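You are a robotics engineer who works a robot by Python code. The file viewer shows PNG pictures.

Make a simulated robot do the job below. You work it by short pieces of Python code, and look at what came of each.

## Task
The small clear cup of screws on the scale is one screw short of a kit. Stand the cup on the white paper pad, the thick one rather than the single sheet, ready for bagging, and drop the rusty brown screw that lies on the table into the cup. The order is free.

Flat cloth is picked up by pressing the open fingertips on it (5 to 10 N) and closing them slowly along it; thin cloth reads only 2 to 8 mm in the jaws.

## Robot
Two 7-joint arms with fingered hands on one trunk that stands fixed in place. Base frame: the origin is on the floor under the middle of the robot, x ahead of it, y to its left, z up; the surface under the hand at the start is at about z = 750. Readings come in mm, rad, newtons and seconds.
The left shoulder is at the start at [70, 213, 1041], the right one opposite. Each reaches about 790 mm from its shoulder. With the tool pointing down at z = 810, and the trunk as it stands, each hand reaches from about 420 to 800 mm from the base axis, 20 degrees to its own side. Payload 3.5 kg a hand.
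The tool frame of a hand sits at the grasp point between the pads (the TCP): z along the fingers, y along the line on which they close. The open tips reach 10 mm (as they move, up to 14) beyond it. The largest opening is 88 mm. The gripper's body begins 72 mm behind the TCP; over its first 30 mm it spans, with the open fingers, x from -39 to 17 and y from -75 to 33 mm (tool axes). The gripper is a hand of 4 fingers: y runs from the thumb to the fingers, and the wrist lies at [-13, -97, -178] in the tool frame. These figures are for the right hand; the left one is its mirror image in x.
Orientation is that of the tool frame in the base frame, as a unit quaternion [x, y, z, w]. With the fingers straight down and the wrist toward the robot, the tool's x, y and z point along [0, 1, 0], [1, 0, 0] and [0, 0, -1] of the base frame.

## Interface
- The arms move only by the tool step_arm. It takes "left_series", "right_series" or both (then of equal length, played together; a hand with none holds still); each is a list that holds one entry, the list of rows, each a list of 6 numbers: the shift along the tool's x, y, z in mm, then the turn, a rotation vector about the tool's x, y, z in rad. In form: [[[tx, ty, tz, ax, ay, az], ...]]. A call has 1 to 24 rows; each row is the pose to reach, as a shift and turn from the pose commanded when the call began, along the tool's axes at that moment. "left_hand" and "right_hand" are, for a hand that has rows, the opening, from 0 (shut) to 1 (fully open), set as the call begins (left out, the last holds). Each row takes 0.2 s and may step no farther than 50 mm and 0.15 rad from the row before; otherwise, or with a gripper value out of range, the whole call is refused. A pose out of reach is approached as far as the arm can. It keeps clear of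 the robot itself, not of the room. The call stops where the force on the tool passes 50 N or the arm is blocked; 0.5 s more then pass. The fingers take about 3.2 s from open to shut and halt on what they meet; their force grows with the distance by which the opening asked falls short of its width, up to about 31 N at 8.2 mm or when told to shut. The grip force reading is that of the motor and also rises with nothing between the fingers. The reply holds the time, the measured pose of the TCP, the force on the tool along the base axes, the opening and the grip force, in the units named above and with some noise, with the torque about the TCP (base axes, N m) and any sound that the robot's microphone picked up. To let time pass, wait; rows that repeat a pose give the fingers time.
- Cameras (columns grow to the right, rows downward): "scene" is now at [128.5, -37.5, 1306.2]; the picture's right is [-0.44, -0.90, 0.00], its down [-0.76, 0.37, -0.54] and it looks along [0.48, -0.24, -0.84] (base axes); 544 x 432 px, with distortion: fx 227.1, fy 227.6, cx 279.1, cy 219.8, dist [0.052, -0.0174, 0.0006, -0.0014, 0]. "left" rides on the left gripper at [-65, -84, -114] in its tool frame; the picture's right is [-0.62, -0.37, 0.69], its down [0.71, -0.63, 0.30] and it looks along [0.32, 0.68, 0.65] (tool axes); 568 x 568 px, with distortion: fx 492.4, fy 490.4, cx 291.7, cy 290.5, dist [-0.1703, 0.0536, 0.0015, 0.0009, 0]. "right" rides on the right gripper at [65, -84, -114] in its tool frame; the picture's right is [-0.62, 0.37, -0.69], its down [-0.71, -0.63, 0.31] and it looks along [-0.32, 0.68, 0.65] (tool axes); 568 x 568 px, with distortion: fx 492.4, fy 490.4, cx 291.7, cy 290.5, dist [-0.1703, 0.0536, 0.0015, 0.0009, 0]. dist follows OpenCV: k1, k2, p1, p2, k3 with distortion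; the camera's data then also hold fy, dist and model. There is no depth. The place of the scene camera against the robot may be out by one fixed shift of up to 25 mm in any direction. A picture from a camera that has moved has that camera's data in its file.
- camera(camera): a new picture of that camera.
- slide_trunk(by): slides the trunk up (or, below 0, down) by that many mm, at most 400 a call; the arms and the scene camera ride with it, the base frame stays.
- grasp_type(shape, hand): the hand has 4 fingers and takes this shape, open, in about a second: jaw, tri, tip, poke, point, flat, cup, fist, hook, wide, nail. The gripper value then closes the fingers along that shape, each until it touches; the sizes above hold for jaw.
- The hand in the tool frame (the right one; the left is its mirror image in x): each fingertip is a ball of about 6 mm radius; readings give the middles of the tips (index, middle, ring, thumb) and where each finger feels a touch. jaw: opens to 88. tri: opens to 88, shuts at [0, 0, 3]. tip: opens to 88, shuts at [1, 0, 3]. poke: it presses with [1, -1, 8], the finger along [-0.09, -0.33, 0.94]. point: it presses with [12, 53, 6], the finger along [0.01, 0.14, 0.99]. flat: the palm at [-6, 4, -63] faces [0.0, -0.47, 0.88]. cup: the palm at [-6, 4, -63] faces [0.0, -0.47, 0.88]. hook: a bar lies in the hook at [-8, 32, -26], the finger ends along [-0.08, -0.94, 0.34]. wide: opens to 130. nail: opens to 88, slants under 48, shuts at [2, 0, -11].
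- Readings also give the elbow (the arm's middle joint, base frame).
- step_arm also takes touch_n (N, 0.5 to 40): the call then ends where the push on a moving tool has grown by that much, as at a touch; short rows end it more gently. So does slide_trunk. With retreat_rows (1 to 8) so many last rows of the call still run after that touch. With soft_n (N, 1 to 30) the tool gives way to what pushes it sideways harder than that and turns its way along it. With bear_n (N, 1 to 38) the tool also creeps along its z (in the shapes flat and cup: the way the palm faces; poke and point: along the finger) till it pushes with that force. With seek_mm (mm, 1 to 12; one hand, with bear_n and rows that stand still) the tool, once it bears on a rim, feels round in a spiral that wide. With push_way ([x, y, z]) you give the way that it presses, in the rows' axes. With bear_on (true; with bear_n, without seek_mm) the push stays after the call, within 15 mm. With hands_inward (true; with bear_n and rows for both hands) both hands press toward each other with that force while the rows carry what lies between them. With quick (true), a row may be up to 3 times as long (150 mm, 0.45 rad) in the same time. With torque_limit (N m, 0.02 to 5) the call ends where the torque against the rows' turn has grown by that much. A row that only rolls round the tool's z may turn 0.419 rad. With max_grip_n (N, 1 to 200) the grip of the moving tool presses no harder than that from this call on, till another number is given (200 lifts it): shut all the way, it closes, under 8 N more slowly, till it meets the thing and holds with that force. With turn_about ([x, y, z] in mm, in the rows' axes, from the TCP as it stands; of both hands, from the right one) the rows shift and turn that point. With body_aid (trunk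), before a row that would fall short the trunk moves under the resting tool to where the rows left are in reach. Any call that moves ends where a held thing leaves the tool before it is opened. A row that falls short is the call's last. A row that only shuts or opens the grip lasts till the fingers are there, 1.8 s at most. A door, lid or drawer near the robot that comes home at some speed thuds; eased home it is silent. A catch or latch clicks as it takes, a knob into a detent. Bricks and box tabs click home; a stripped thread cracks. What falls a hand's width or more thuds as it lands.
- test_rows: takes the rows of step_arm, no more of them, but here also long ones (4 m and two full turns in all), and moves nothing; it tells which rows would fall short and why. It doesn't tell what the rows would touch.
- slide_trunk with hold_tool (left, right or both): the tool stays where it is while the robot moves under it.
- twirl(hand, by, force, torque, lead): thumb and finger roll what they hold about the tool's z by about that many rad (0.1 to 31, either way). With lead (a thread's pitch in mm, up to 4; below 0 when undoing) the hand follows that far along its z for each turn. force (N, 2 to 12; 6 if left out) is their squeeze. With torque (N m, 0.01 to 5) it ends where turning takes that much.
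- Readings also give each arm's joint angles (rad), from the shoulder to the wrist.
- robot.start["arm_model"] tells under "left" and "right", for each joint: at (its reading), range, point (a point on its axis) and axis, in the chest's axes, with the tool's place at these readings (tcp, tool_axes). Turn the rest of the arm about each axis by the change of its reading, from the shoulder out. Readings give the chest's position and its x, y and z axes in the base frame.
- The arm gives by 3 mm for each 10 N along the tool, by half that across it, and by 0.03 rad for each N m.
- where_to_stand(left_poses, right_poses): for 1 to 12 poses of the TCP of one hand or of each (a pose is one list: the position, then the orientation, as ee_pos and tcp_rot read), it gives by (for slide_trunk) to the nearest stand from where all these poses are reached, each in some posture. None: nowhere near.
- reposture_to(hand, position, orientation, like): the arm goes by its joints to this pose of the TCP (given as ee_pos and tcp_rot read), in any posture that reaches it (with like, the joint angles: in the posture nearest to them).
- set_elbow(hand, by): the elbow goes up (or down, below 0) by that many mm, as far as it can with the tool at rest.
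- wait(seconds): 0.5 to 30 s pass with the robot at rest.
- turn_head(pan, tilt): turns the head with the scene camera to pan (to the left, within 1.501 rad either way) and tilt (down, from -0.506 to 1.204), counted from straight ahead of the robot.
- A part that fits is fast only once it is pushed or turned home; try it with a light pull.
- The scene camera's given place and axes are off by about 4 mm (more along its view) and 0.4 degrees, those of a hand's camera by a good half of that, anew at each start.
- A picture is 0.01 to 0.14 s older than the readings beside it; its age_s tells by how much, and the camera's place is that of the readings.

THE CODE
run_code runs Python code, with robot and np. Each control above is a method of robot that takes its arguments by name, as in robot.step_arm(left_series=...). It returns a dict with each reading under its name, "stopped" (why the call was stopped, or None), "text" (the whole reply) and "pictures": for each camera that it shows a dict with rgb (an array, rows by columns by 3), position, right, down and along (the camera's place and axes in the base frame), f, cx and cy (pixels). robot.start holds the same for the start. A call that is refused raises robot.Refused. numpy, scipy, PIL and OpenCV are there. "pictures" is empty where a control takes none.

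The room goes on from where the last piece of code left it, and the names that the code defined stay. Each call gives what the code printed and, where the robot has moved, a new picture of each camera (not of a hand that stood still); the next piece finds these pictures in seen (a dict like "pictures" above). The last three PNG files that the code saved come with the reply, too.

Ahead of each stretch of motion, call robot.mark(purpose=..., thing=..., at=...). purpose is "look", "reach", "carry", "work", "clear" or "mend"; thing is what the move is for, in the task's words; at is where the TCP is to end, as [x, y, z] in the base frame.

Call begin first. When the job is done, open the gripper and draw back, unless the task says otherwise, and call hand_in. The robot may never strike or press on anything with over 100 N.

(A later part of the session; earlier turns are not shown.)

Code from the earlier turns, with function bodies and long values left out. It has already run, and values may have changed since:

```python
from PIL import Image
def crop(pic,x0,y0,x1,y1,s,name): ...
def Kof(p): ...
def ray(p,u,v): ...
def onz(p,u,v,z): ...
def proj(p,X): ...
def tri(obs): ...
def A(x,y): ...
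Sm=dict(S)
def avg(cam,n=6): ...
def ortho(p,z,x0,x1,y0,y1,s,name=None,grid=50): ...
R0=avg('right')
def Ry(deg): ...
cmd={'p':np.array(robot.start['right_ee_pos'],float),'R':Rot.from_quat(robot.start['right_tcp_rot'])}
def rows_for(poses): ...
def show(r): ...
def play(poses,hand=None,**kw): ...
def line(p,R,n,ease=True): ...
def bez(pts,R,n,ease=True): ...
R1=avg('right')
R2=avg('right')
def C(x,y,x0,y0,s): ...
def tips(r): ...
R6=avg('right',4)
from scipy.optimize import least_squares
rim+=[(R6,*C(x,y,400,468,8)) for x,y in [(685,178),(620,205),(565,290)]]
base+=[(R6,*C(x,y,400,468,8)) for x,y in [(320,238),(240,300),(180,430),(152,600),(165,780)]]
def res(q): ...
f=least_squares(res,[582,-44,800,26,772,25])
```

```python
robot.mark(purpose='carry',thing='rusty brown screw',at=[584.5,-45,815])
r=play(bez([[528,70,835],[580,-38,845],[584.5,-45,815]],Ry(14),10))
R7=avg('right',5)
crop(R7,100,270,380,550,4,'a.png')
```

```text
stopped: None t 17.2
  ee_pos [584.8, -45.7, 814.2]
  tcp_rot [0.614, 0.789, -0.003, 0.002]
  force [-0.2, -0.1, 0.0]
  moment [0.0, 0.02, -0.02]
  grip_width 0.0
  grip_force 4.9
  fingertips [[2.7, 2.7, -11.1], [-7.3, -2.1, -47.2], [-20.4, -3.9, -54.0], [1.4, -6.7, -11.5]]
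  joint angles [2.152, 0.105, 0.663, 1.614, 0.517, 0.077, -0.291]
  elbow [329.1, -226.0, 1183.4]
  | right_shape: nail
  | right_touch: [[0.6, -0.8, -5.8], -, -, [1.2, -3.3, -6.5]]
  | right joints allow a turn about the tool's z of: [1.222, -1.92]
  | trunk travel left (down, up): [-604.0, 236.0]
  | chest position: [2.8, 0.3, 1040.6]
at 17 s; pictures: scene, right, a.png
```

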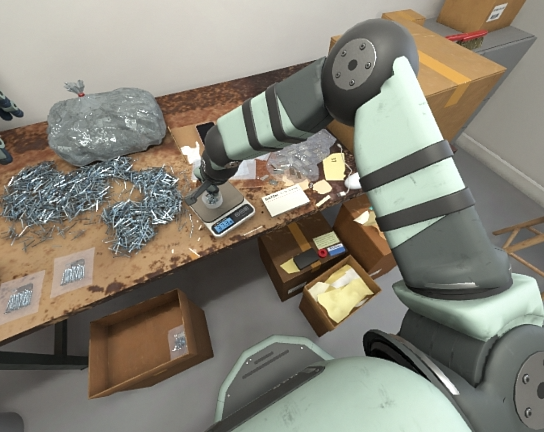

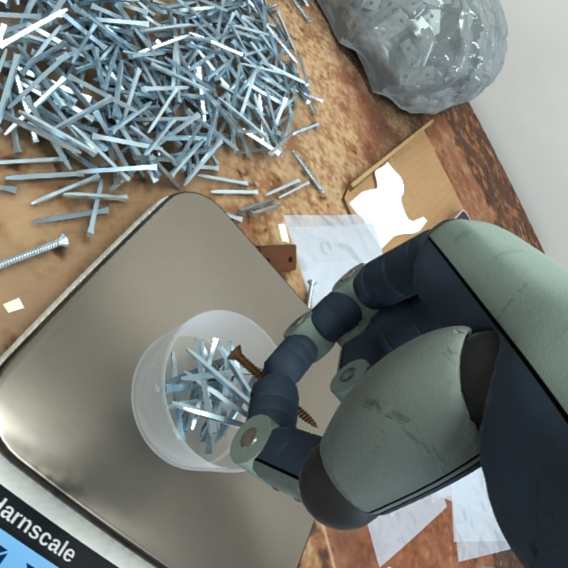

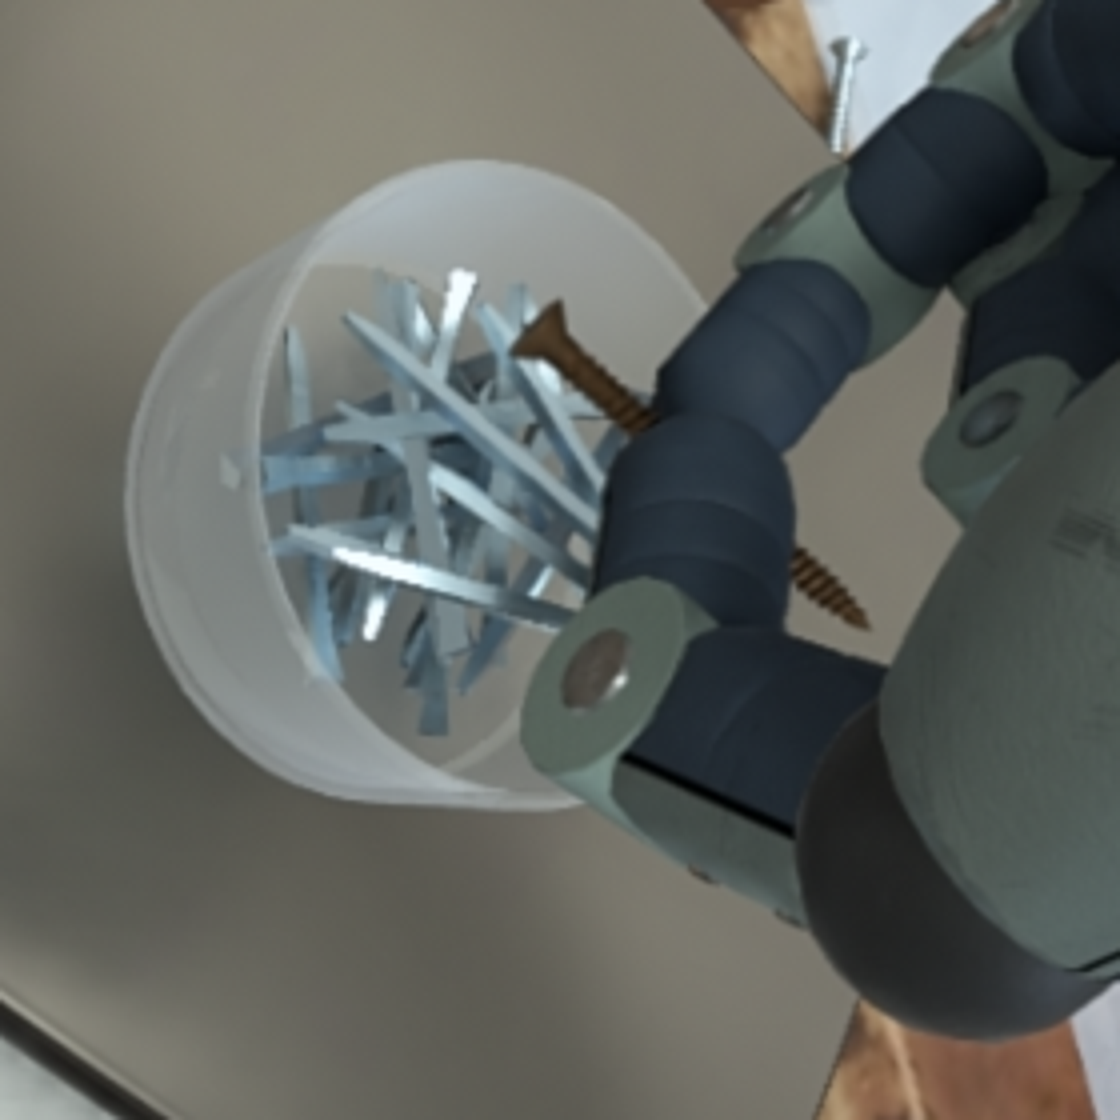

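```python
rim+=[(R7,*C(x,y,100,270,4)) for x,y in [(700,300),(620,210),(540,168),(470,159),(390,178),(320,230),(272,310),(248,420),(256,530),(300,650),(370,740),(450,795),(540,809)]]
base+=[(R7,*C(x,y,100,270,4)) for x,y in [(200,300),(150,375),(125,480),(138,590),(190,700),(260,770),(340,800)]]
f=least_squares(res,[582,-44,800,26,772,25]);print(f.x,np.array(f.fun))
for z in [819,820.5,822]:
    h=onz(R7,*C(535,325,100,270,4),z-.7);t=onz(R7,*C(873,632,100,270,4),z+.7);print(z,h,t,(h+t)/2,np.linalg.norm(h-t))
print(tri([(R1,*C(372,296,70,260,8)),(R2,*C(268,403,270,380,9)),(R6,*C(580,478,400,468,8)),(R7,*C(346,316,100,270,4))]))
print(tri([(R1,*C(325,525,70,260,8)),(R7,*C(290,530,100,270,4))]))
```

```text
[582.67 -45.09 797.18  27.11 776.54  26.11] [-0.12 -0.4  -0.49  0.13 -0.3  -0.22  0.1   0.03 -0.14 -0.18 -0.35 -0.16
 -0.36  1.04  1.05  1.07  0.93  0.88  0.39  0.81  0.53 -0.3  -1.36 -0.21
 -0.04 -0.05 -0.18 -0.23 -0.25 -0.43 -0.55 -0.56 -0.38 -0.13  0.28  0.15
 -0.05  0.14  0.33  0.14  0.02 -0.32 -0.41 -0.11  0.07  0.19 -0.39 -0.37
 -0.16  0.06  0.08  0.26  0.46  0.06]
819 [574.34 -30.73 818.3 ] [584.88 -67.02 819.7 ] [579.61 -48.87 819.  ] 37.81358168418063
820.5 [573.12 -30.35 819.8 ] [583.49 -66.12 821.2 ] [578.3  -48.23 820.5 ] 37.27146050827358
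822 [571.9  -29.97 821.3 ] [582.11 -65.22 822.7 ] [577.  -47.6 822. ] 36.72935592440286
(array([575.81, -24.81, 797.89]), [0.5, 1.1, 1.1, 0.6])
(array([564.27, -36.75, 791.8 ]), [0.1, 0.1])
at 17 s; pictures: none, as the robot has not moved
```

```python
robot.mark(purpose='carry',thing='rusty brown screw',at=[588.3,-43.3,794])
r=play(line([588.3,-43.3,794],Ry(14),4),touch_n=2.5)
R8=avg('right',3)
crop(R8,130,250,410,530,4,'b.png')
robot.mark(purpose='clear',thing='rusty brown screw',at=list(map(float,cmd['p'])))
r=play([(cmd['p'],cmd['R'])],hand=0.18)
R9=avg('right',4)
crop(R9,130,250,410,530,4,'a.png')
```

```text
stopped: None t 18.5
  ee_pos [589.9, -44.3, 792.5]
  tcp_rot [0.614, 0.79, -0.003, 0.0]
  force [-0.4, -0.3, -0.1]
  moment [0.01, -0.01, -0.01]
  grip_width 0.0
  grip_force 5.0
  fingertips [[2.7, 2.7, -11.1], [-7.3, -2.1, -47.2], [-20.4, -3.9, -54.0], [1.4, -6.7, -11.5]]
  joint angles [2.1, 0.087, 0.648, 1.581, 0.494, 0.098, -0.3]
  elbow [336.8, -220.9, 1169.2]
  | right_shape: nail
  | right_touch: [[1.4, -1.5, -6.1], -, -, [1.3, -2.9, -7.3]]
  | right joints allow a turn about the tool's z of: [1.222, -1.745]
  | trunk travel left (down, up): [-604.0, 236.0]
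  | chest position: [2.9, 0.3, 1040.6]
stopped: None t 19.9
  ee_pos [589.7, -44.2, 792.8]
  tcp_rot [0.614, 0.79, -0.002, 0.001]
  force [0.4, -0.5, 0.1]
  moment [-0.03, -0.02, -0.01]
  grip_width 16.2
  grip_force 0.1
  fingertips [[1.6, 14.5, -10.1], [-7.2, -3.2, -39.7], [-20.6, -5.5, -47.1], [1.8, -14.4, -12.1]]
  joint angles [2.1, 0.087, 0.648, 1.581, 0.494, 0.098, -0.3]
  elbow [336.8, -220.9, 1169.2]
  | right_mean force: [-0.23, -0.11, 0.07]
  | right_shape: nail
  | right joints allow a turn about the tool's z of: [1.222, -1.745]
  | trunk travel left (down, up): [-604.0, 236.0]
  | chest position: [2.8, 0.3, 1040.6]
at 20 s; pictures: scene, right, b.png, a.png
```

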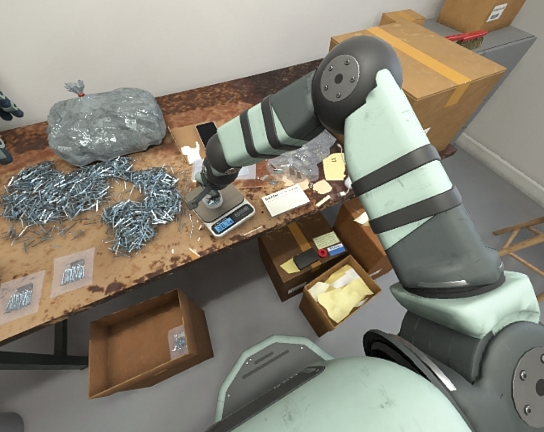

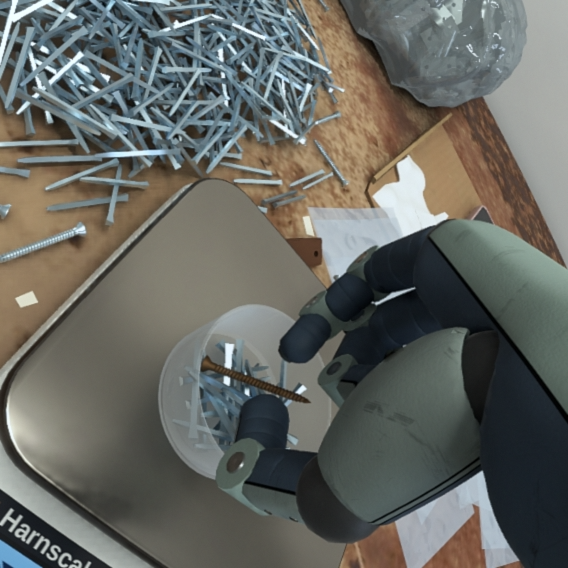

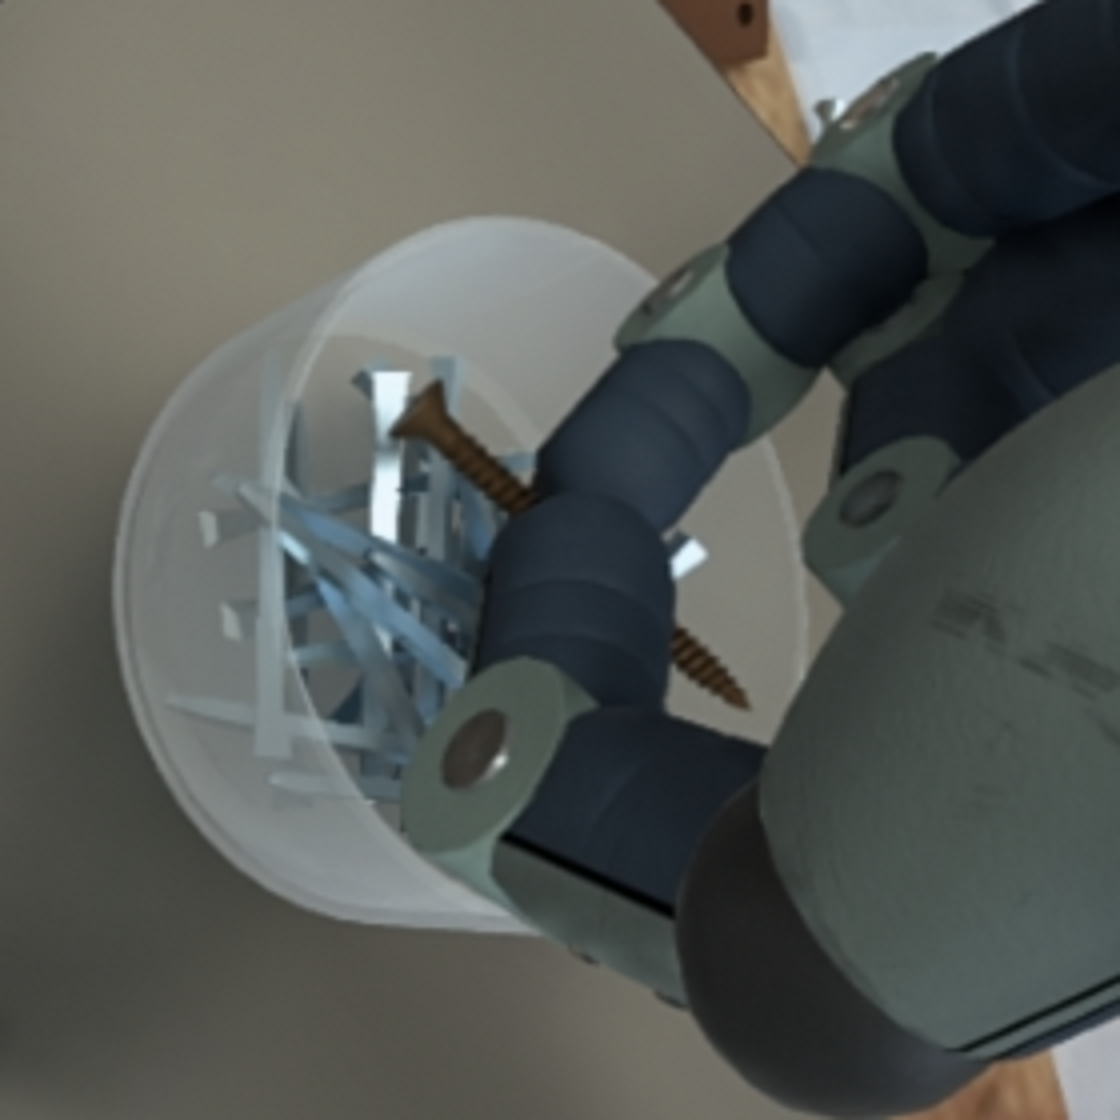

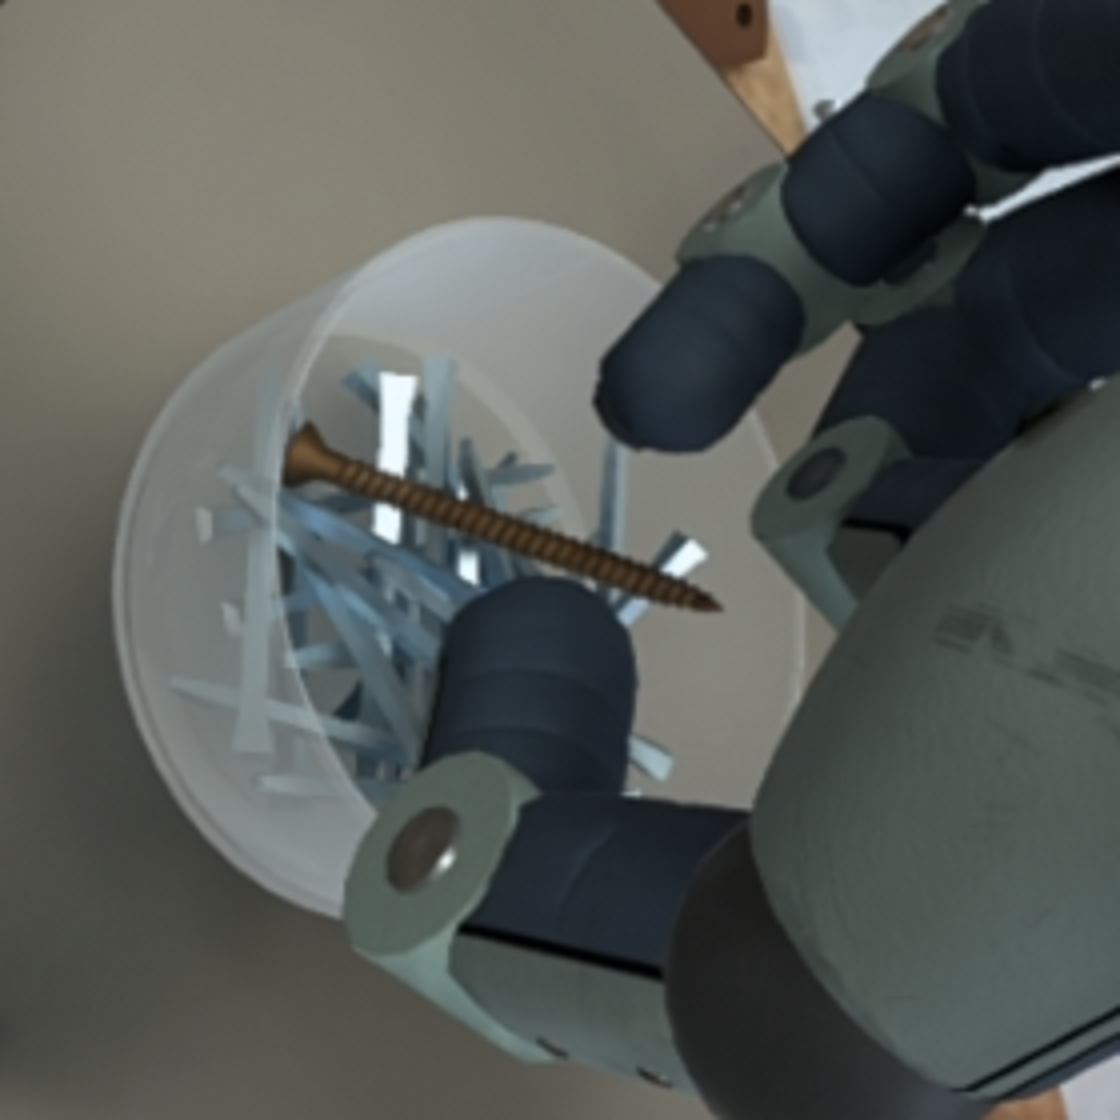

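```python
robot.mark(purpose='reach',thing='small clear cup of screws',at=[586,-44,822])
r=play(line([586,-44,822],Ry(12),3))
r=robot.grasp_type(shape='tri',hand='right');show(r)
R10=avg('right',5);S10=avg('scene',12)
crop(R10,80,260,360,540,4,'a.png')
crop(S10,160,170,260,260,10,'b.png')
```

```text
stopped: None t 21.4
  ee_pos [586.3, -43.1, 822.8]
  tcp_rot [0.628, 0.778, -0.003, 0.0]
  force [-0.5, 0.3, 0.4]
  moment [-0.02, 0.0, 0.0]
  grip_width 16.1
  grip_force 0.1
  fingertips [[1.6, 14.5, -10.1], [-7.2, -3.2, -39.7], [-20.6, -5.5, -47.1], [1.8, -14.4, -12.1]]
  joint angles [2.159, 0.099, 0.693, 1.602, 0.565, 0.059, -0.26]
  elbow [329.2, -223.9, 1185.7]
  | right_shape: nail
  | right joints allow a turn about the tool's z of: [1.047, -1.92]
  | trunk travel left (down, up): [-604.0, 236.0]
  | chest position: [2.8, 0.4, 1040.2]
stopped: None t 22.4
  ee_pos [586.3, -43.1, 822.6]
  tcp_rot [0.628, 0.778, -0.003, 0.0]
  force [0.5, -0.5, 0.5]
  moment [-0.02, -0.03, 0.0]
  grip_width 79.1
  grip_force 0.1
  fingertips [[6.9, 47.6, 3.9], [-6.0, 44.5, 4.1], [-20.6, -5.5, -47.1], [0.9, -49.0, 1.7]]
  joint angles [2.159, 0.099, 0.693, 1.602, 0.565, 0.059, -0.26]
  elbow [329.2, -223.9, 1185.7]
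  | right_shape: tri
  | trunk travel left (down, up): [-604.0, 236.0]
  | chest position: [2.8, 0.3, 1040.2]
at 24 s; pictures: scene, right, a.png, b.png
```

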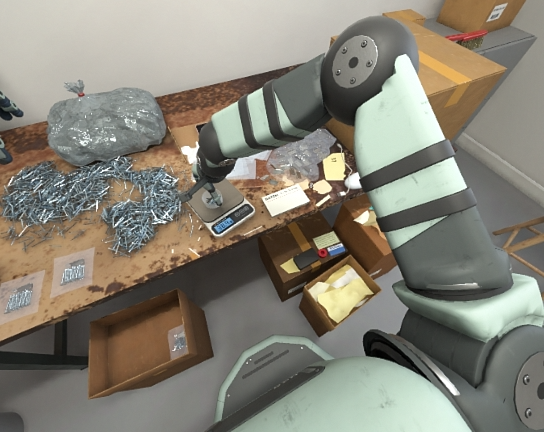

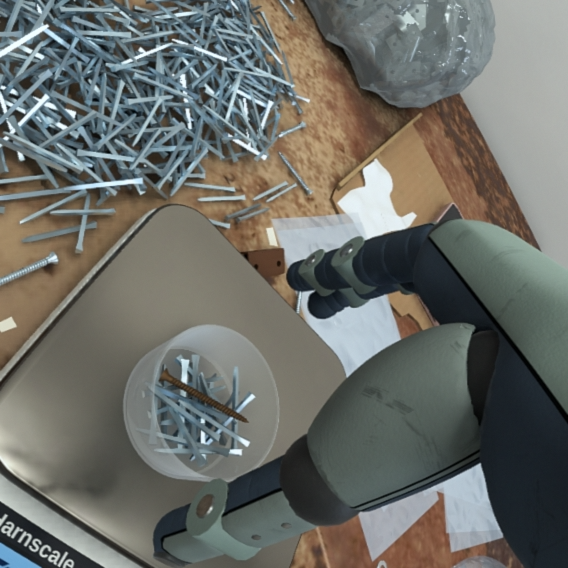

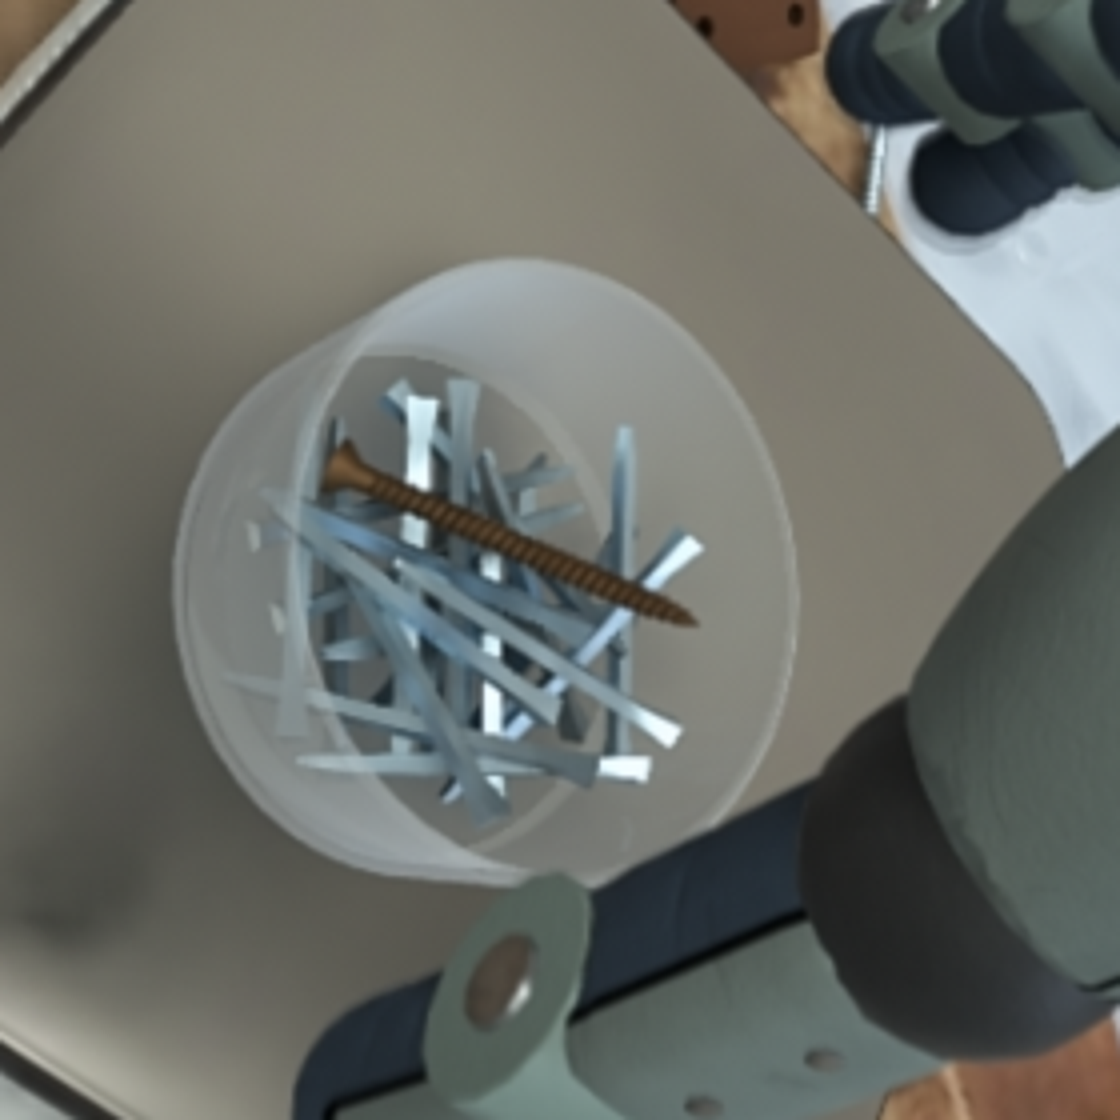

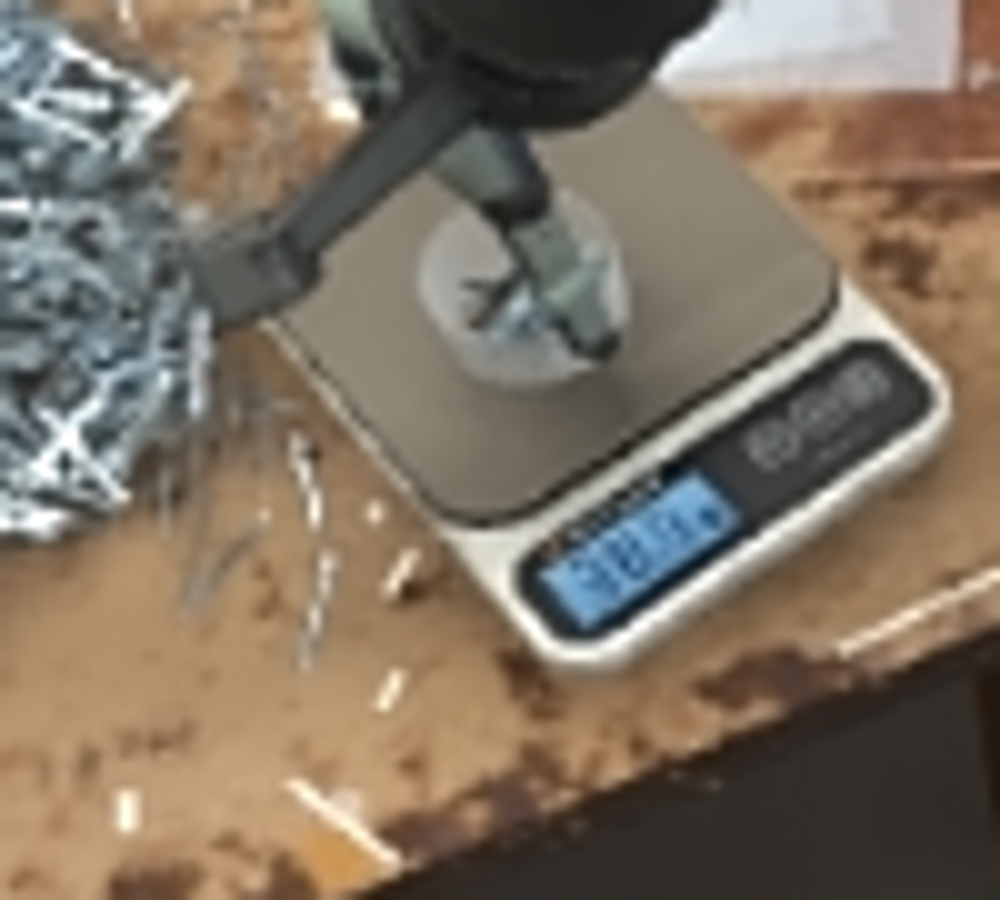

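```python
rim10=[(R10,*C(x,y,80,260,4)) for x,y in [(525,257),(640,295),(730,380),(785,500),(799,610),(775,735),(730,815),(490,878),(400,825),(330,720),(296,600),(305,460),(350,345),(430,280)]]
base10=[(R10,*C(x,y,80,260,4)) for x,y in [(260,385),(200,465),(173,580),(195,710),(260,815),(370,872)]]
def res2(q): return [np.linalg.norm(onz(p,u,v,797.2)[:2]-q[:2])-q[2] for p,u,v in rim10]+[np.linalg.norm(onz(p,u,v,q[3])[:2]-q[:2])-q[4] for p,u,v in base10]
f=least_squares(res2,[583,-45,27,776,26]);print(f.x,np.abs(f.fun).max())
cup=f.x[:2]+[3,0.8]
if np.linalg.norm(cup-[586,-44])<4:
    robot.mark(purpose='reach',thing='small clear cup of screws',at=[float(cup[0]),float(cup[1]),793.5])
    r=play(line([cup[0],cup[1],793.5],Ry(12),4),hand=0.8,touch_n=3)
    R11=avg('right',3)
    crop(R11,120,230,400,510,4,'a.png')
```

```text
[583.32 -45.64  27.   773.84  25.57] 0.5474756929620455
stopped: None t 25.8
  ee_pos [586.7, -43.7, 793.8]
  tcp_rot [0.628, 0.778, -0.003, 0.0]
  force [-0.6, -0.2, 0.9]
  moment [0.0, -0.01, -0.02]
  grip_width 72.2
  grip_force 0.1
  fingertips [[7.1, 40.6, 4.2], [-7.1, 41.8, 3.4], [-21.2, -5.4, -46.5], [-0.1, -42.3, 3.5]]
  joint angles [2.094, 0.087, 0.667, 1.59, 0.534, 0.113, -0.264]
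  elbow [339.6, -222.1, 1165.5]
  | right_shape: tri
  | right joints allow a turn about the tool's z of: [1.222, -1.92]
  | trunk travel left (down, up): [-604.0, 236.0]
  | chest position: [2.8, 0.3, 1040.2]
at 26 s; pictures: scene, right, a.png
```

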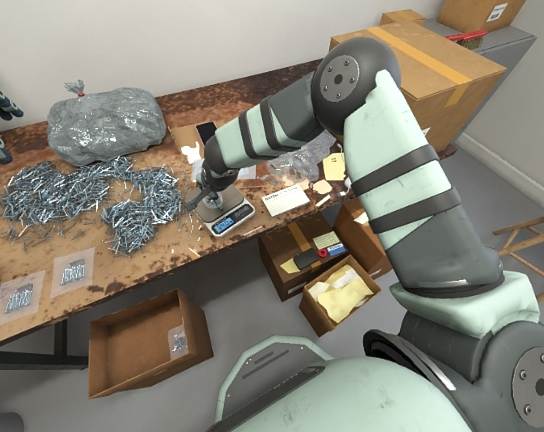

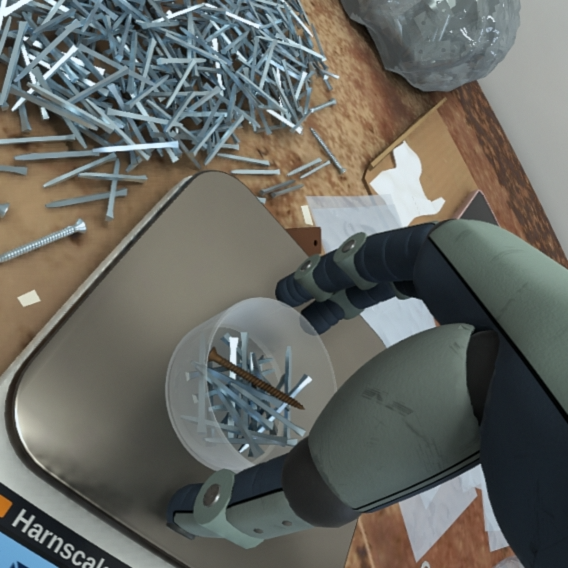

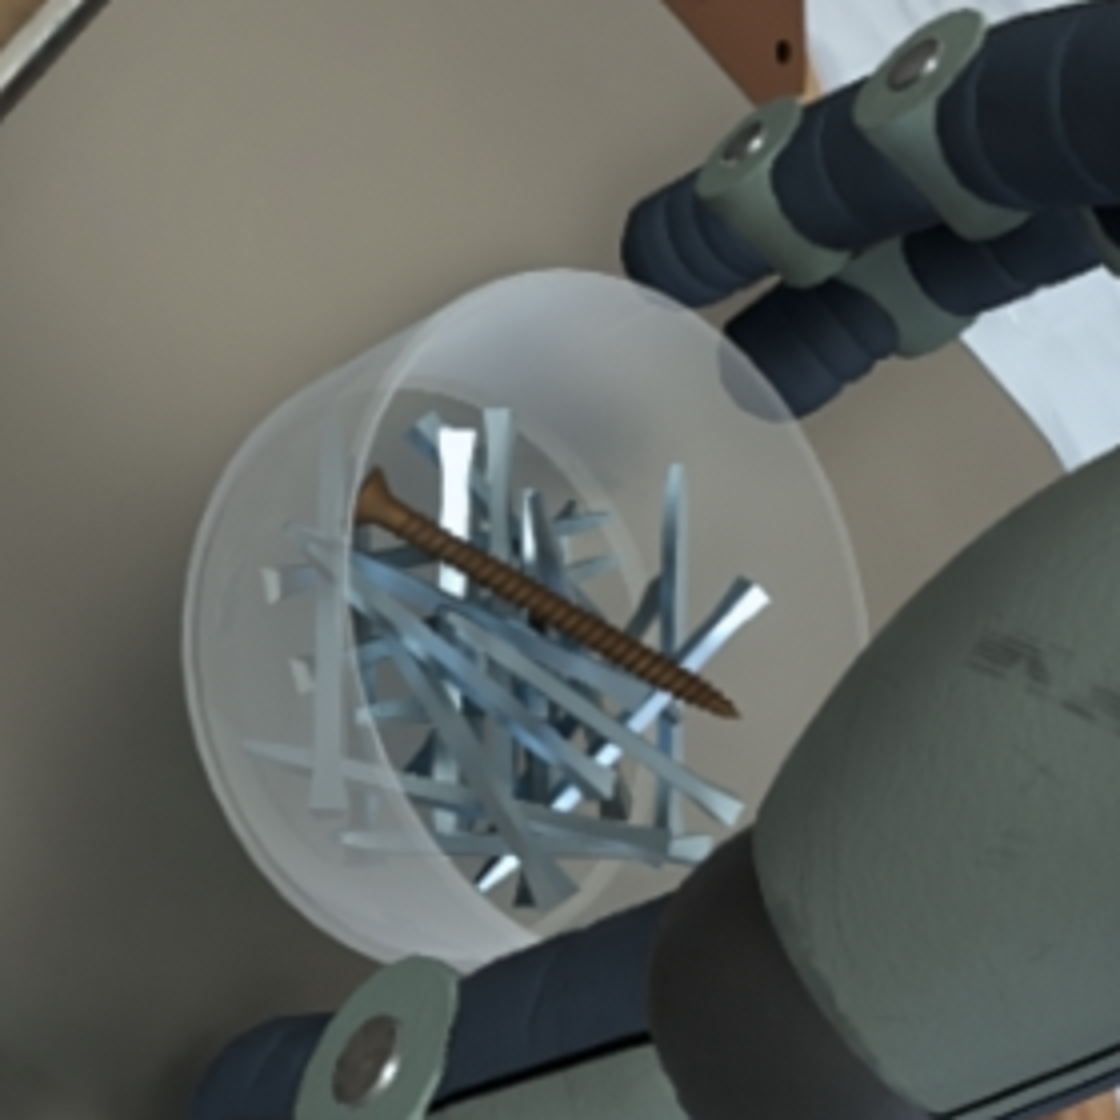

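```python
robot.mark(purpose='reach',thing='small clear cup of screws',at=list(map(float,cmd['p'])))
r=play([(cmd['p'],cmd['R'])],hand=0,max_grip_n=5)
R12=avg('right',3)
crop(R12,120,230,400,550,3,'a.png')
```

```text
stopped: None t 28.1
  ee_pos [587.0, -43.9, 794.0]
  tcp_rot [0.628, 0.778, -0.003, 0.0]
  force [0.3, 1.3, 0.4]
  moment [0.05, 0.0, 0.01]
  grip_width 48.6
  grip_force 5.1
  fingertips [[7.3, 27.8, 3.7], [-6.9, 27.3, 3.6], [-20.5, -6.1, -48.8], [-0.1, -32.0, 2.9]]
  joint angles [2.094, 0.087, 0.667, 1.588, 0.536, 0.113, -0.264]
  elbow [339.6, -222.1, 1165.5]
  | right_mean force: [-0.01, 0.05, -0.04]
  | right_shape: tri
  | right_touch: [[6.8, 24.5, 3.7], [-7.1, 23.5, 3.5], -, [0.7, -28.3, 1.3]]
  | right joints allow a turn about the tool's z of: [1.222, -1.92]
  | trunk travel left (down, up): [-604.0, 236.0]
  | chest position: [2.8, 0.3, 1040.2]
at 28 s; pictures: scene, right, a.png
```

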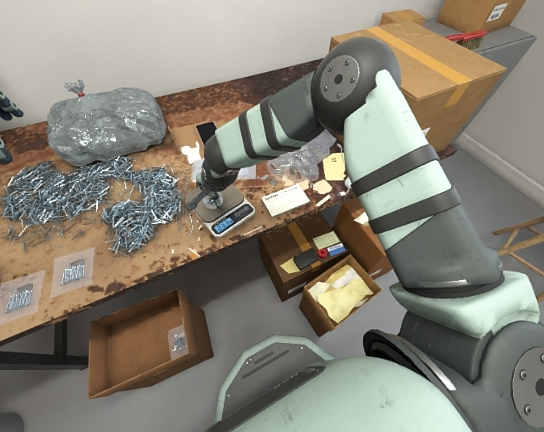

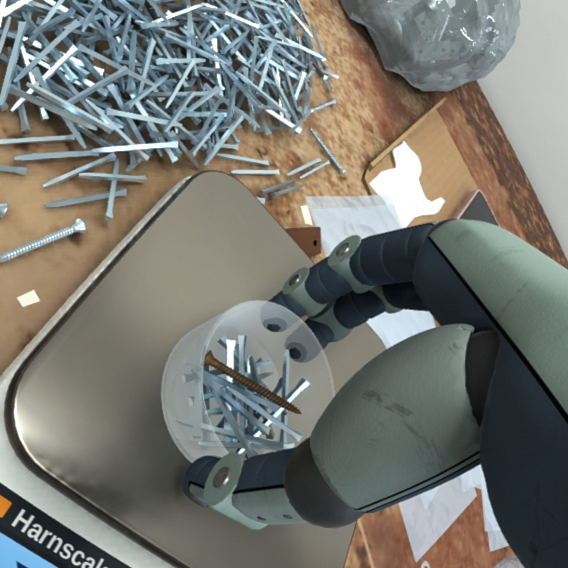

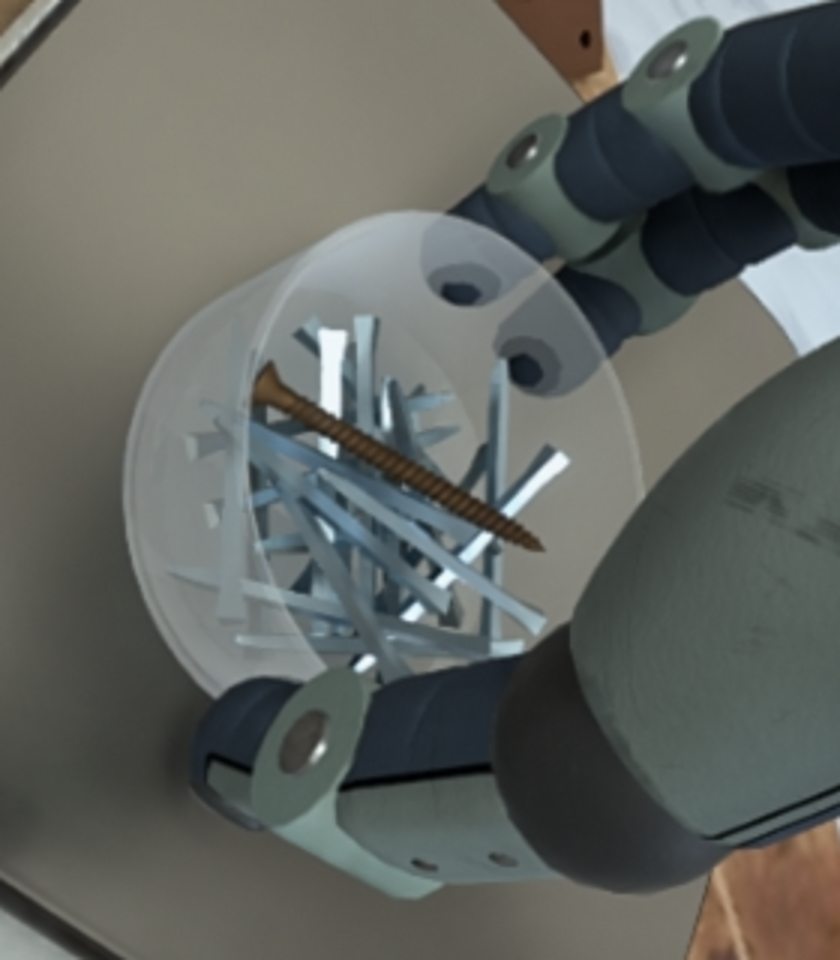

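```python
c1=onz(R0,*C(327,656,0,280,4),757);c2=onz(R0,*C(110,946,0,280,4),757);c3=onz(R1,*C(607,184,130,490,8),757)
print(c1,c2,c3,(c2+c3)/2)
robot.mark(purpose='carry',thing='small clear cup of screws',at=[584,-50,820])
r=play(bez([cmd['p']+[0,0,16],[584,-50,820]],Ry(12),4))
R13=avg('right',3)
crop(R13,120,230,400,550,3,'a.png')
```

```text
[ 548.23 -305.02  757.  ] [ 473.69 -304.77  757.  ] [ 548.73 -177.77  757.  ] [ 511.21 -241.27  757.  ]
stopped: None t 29.7
  ee_pos [584.3, -49.0, 819.6]
  tcp_rot [0.628, 0.778, -0.002, 0.0]
  force [-0.1, -1.0, 0.2]
  moment [0.03, 0.01, 0.02]
  grip_width 45.4
  grip_force 5.1
  fingertips [[7.1, 28.0, 2.6], [-6.9, 27.3, 3.6], [-20.9, -4.7, -53.0], [0.9, -32.6, 2.5]]
  joint angles [2.164, 0.11, 0.681, 1.623, 0.553, 0.073, -0.26]
  elbow [324.7, -226.5, 1184.7]
  | right_shape: tri
  | right_touch: [[7.0, 23.6, 3.1], [-6.6, 23.3, 3.5], -, [0.7, -27.8, 2.0]]
  | right joints allow a turn about the tool's z of: [1.047, -1.92]
  | trunk travel left (down, up): [-604.0, 236.0]
  | chest position: [2.7, 0.3, 1040.2]
at 30 s; pictures: scene, right, a.png
```

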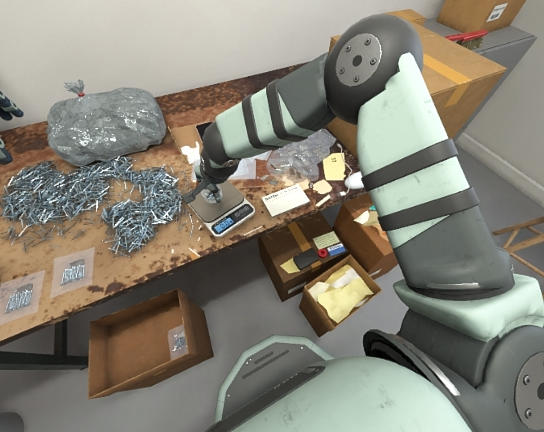

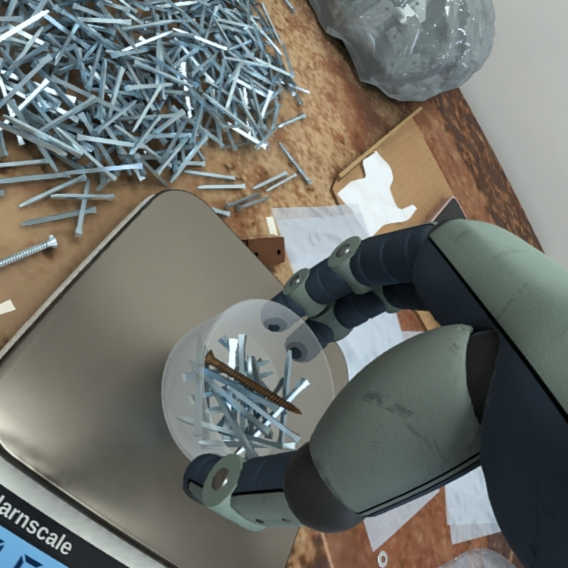

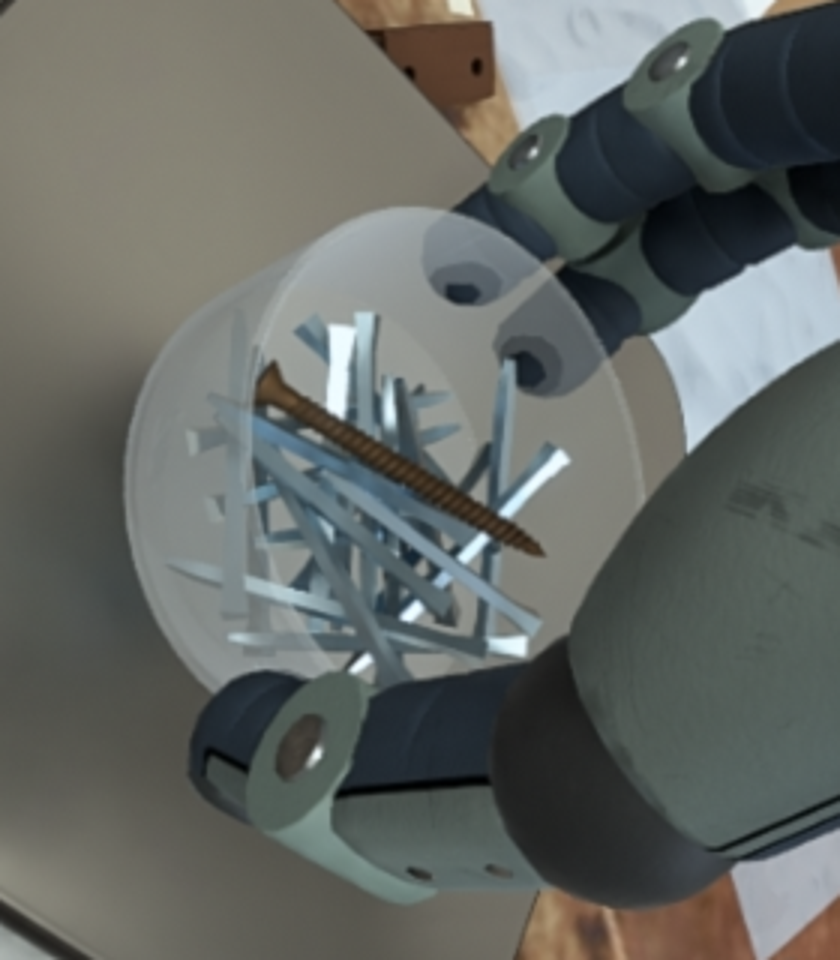

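```python
print('box corners',onz(Sm,377,176,750),onz(Sm,319,117,750))
robot.mark(purpose='carry',thing='small clear cup of screws',at=[515,-240.5,786])
r=play(bez([[565,-110,832],[517,-236,828],[515,-240.5,786]],Ry(8),13))
R14=avg('right',3)
ortho(R14,757,440,600,-330,-150,5,'a.png',grid=20);
```

```text
box corners [ 458.78 -557.45  750.  ] [ 816.65 -554.14  750.  ]
stopped: None t 33.7
  ee_pos [514.6, -241.5, 786.8]
  tcp_rot [0.655, 0.756, 0.0, -0.002]
  force [0.5, -0.9, 0.4]
  moment [-0.01, -0.06, 0.01]
  grip_width 46.2
  grip_force 5.6
  fingertips [[7.1, 28.0, 2.6], [-6.9, 27.3, 3.6], [-20.9, -4.7, -53.0], [0.3, -31.9, 1.9]]
  joint angles [2.32, 0.653, 0.367, 2.019, 0.375, 0.281, -0.602]
  elbow [266.7, -385.1, 1186.2]
  | right_shape: tri
  | right_touch: [[7.0, 23.4, 3.8], [-7.2, 22.9, 2.7], -, [1.5, -28.7, 2.2]]
  | right joints allow a turn about the tool's z of: [4.189, -3.84]
  | trunk travel left (down, up): [-604.0, 236.0]
  | chest position: [3.1, -1.1, 1040.2]
at 34 s; pictures: scene, right, a.png
```

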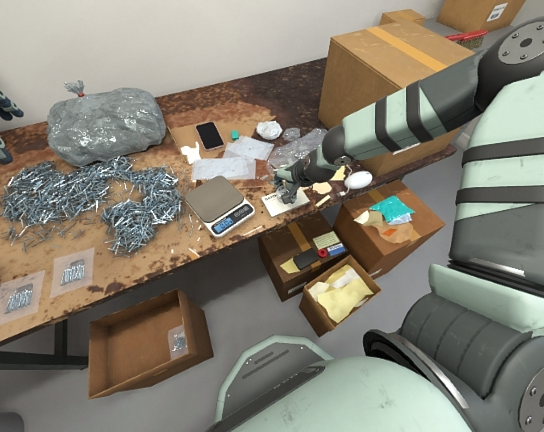

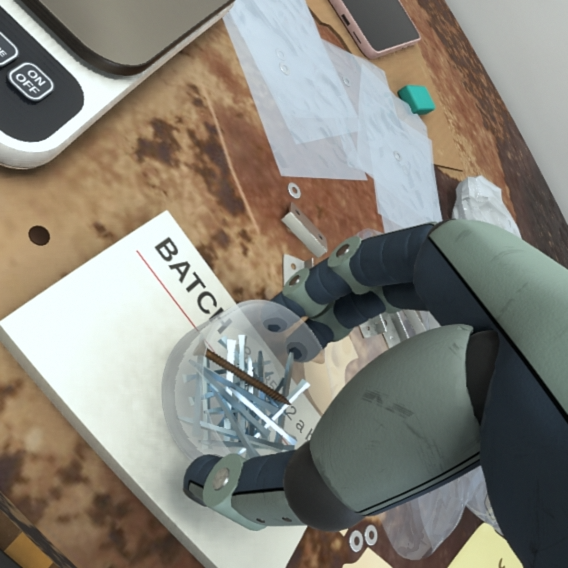

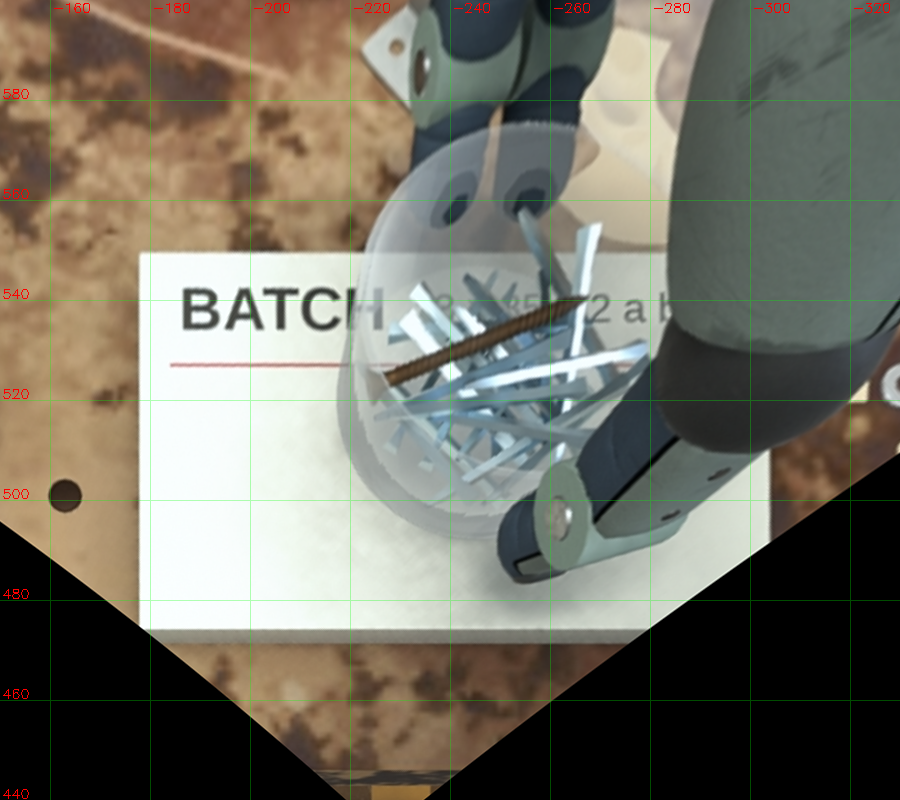

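```python
robot.mark(purpose='carry',thing='small clear cup of screws',at=[516,-240,775])
r=play(line([516,-240,771],Ry(8),10,ease=False),touch_n=2)
R15=avg('right',3)
crop(R15,120,230,400,550,3,'a.png')
```

```text
stopped: stopped in row 10 (right hand): the force on the tool changed by as much as was asked; the commanded pose now lies on the row's line, as far along as the tool got t 36.8
  ee_pos [516.3, -238.0, 775.6]
  tcp_rot [0.655, 0.756, -0.001, -0.001]
  force [0.5, 0.8, -0.1]
  moment [0.03, 0.0, -0.05]
  grip_width 46.2
  grip_force 5.0
  fingertips [[7.1, 28.0, 2.6], [-6.9, 27.3, 3.6], [-20.9, -4.7, -53.0], [0.3, -31.9, 1.9]]
  joint angles [2.279, 0.644, 0.367, 2.005, 0.353, 0.304, -0.607]
  elbow [271.4, -380.8, 1174.9]
  | right_shape: tri
  | right_touch: [[6.3, 23.9, 4.2], [-6.4, 22.3, 3.1], -, [0.9, -28.0, 2.6]]
  | right joints allow a turn about the tool's z of: [4.189, -3.84]
  | trunk travel left (down, up): [-603.0, 237.0]
  | chest position: [2.9, -1.0, 1040.2]
  | stopped in row 10 (right hand): the force on the tool changed by as much as was asked; the commanded pose now lies on the row's line, as far along as the tool got
at 37 s; pictures: scene, right, a.png
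```

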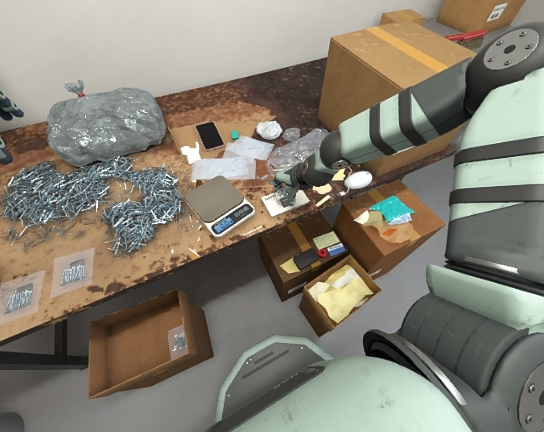

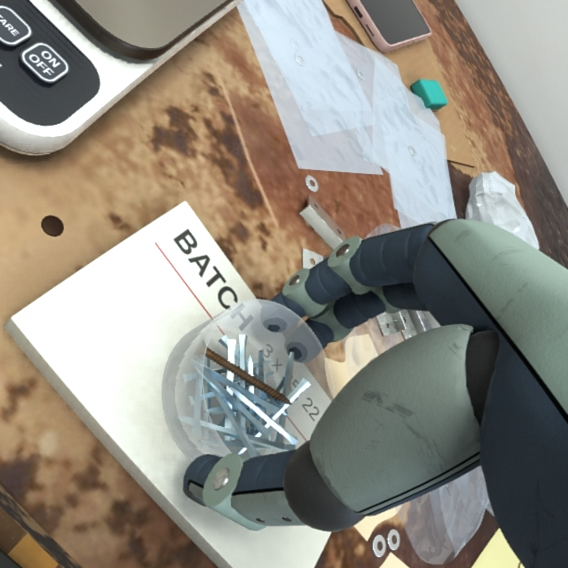

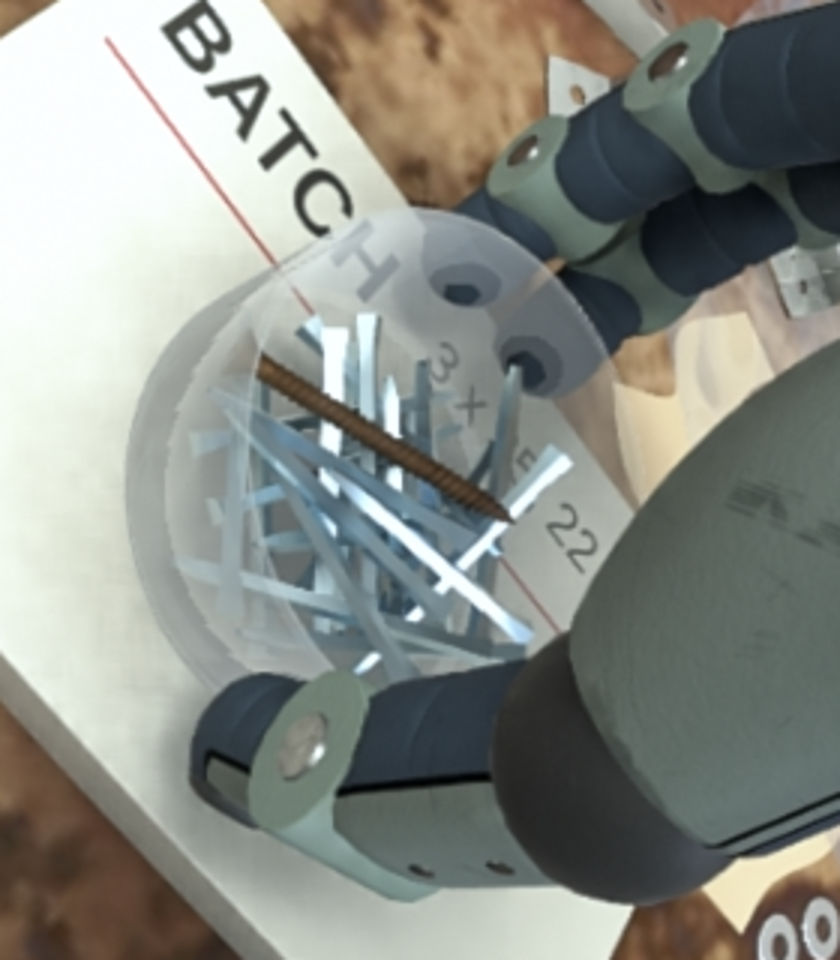

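```python
robot.mark(purpose='clear',thing='small clear cup of screws',at=[485,-240,900])
r=play([(cmd['p'],cmd['R'])],hand=0.85)
if r['right_grip_width']>66 and 'right_touch' not in r:
    r=play(bez([cmd['p']+[0,0,50],cmd['p']+[0,0,90],[485,-240,900]],Ry(8),8))
R16=avg('right',5);S16=avg('scene',10)
crop(R16,0,220,280,500,4,'a.png')
crop(S16,150,130,370,290,5,'b.png')
a=ortho(Sm,750,400,900,-450,300,1.05,None,grid=0);b=ortho(S16,750,400,900,-450,300,1.05,None,grid=0)
Image.fromarray(np.vstack([a,b])).save('c.png')
```

```text
stopped: None t 38.5
  ee_pos [516.3, -238.1, 775.3]
  tcp_rot [0.655, 0.756, -0.001, -0.001]
  force [0.7, -0.4, 0.6]
  moment [0.0, 0.01, 0.02]
  grip_width 75.2
  grip_force 0.0
  fingertips [[6.4, 42.4, 3.2], [-7.3, 42.3, 2.7], [-20.8, -6.4, -46.0], [0.4, -45.3, 2.2]]
  joint angles [2.278, 0.644, 0.367, 2.005, 0.353, 0.305, -0.607]
  elbow [271.4, -380.8, 1174.9]
  | right_mean force: [0.26, -0.07, 0.37]
  | right_shape: tri
  | right joints allow a turn about the tool's z of: [4.189, -3.84]
  | trunk travel left (down, up): [-603.0, 237.0]
  | chest position: [3.0, -1.0, 1040.2]
stopped: None t 40.6
  ee_pos [485.8, -241.5, 899.1]
  tcp_rot [0.655, 0.756, 0.0, -0.001]
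  force [-0.8, 0.9, 0.2]
  moment [-0.02, -0.01, 0.01]
  grip_width 75.1
  grip_force 0.1
  fingertips [[8.0, 43.8, 2.9], [-7.3, 42.3, 2.7], [-20.8, -6.4, -46.0], [0.0, -43.5, 3.8]]
  joint angles [2.726, 0.679, 0.349, 2.161, 0.552, 0.045, -0.503]
  elbow [190.9, -390.5, 1246.6]
  | right_shape: tri
  | right joints allow a turn about the tool's z of: [4.014, -3.665]
  | trunk travel left (down, up): [-603.0, 237.0]
  | chest position: [2.3, -0.6, 1039.8]
at 41 s; pictures: scene, right, a.png, b.png, c.png
```

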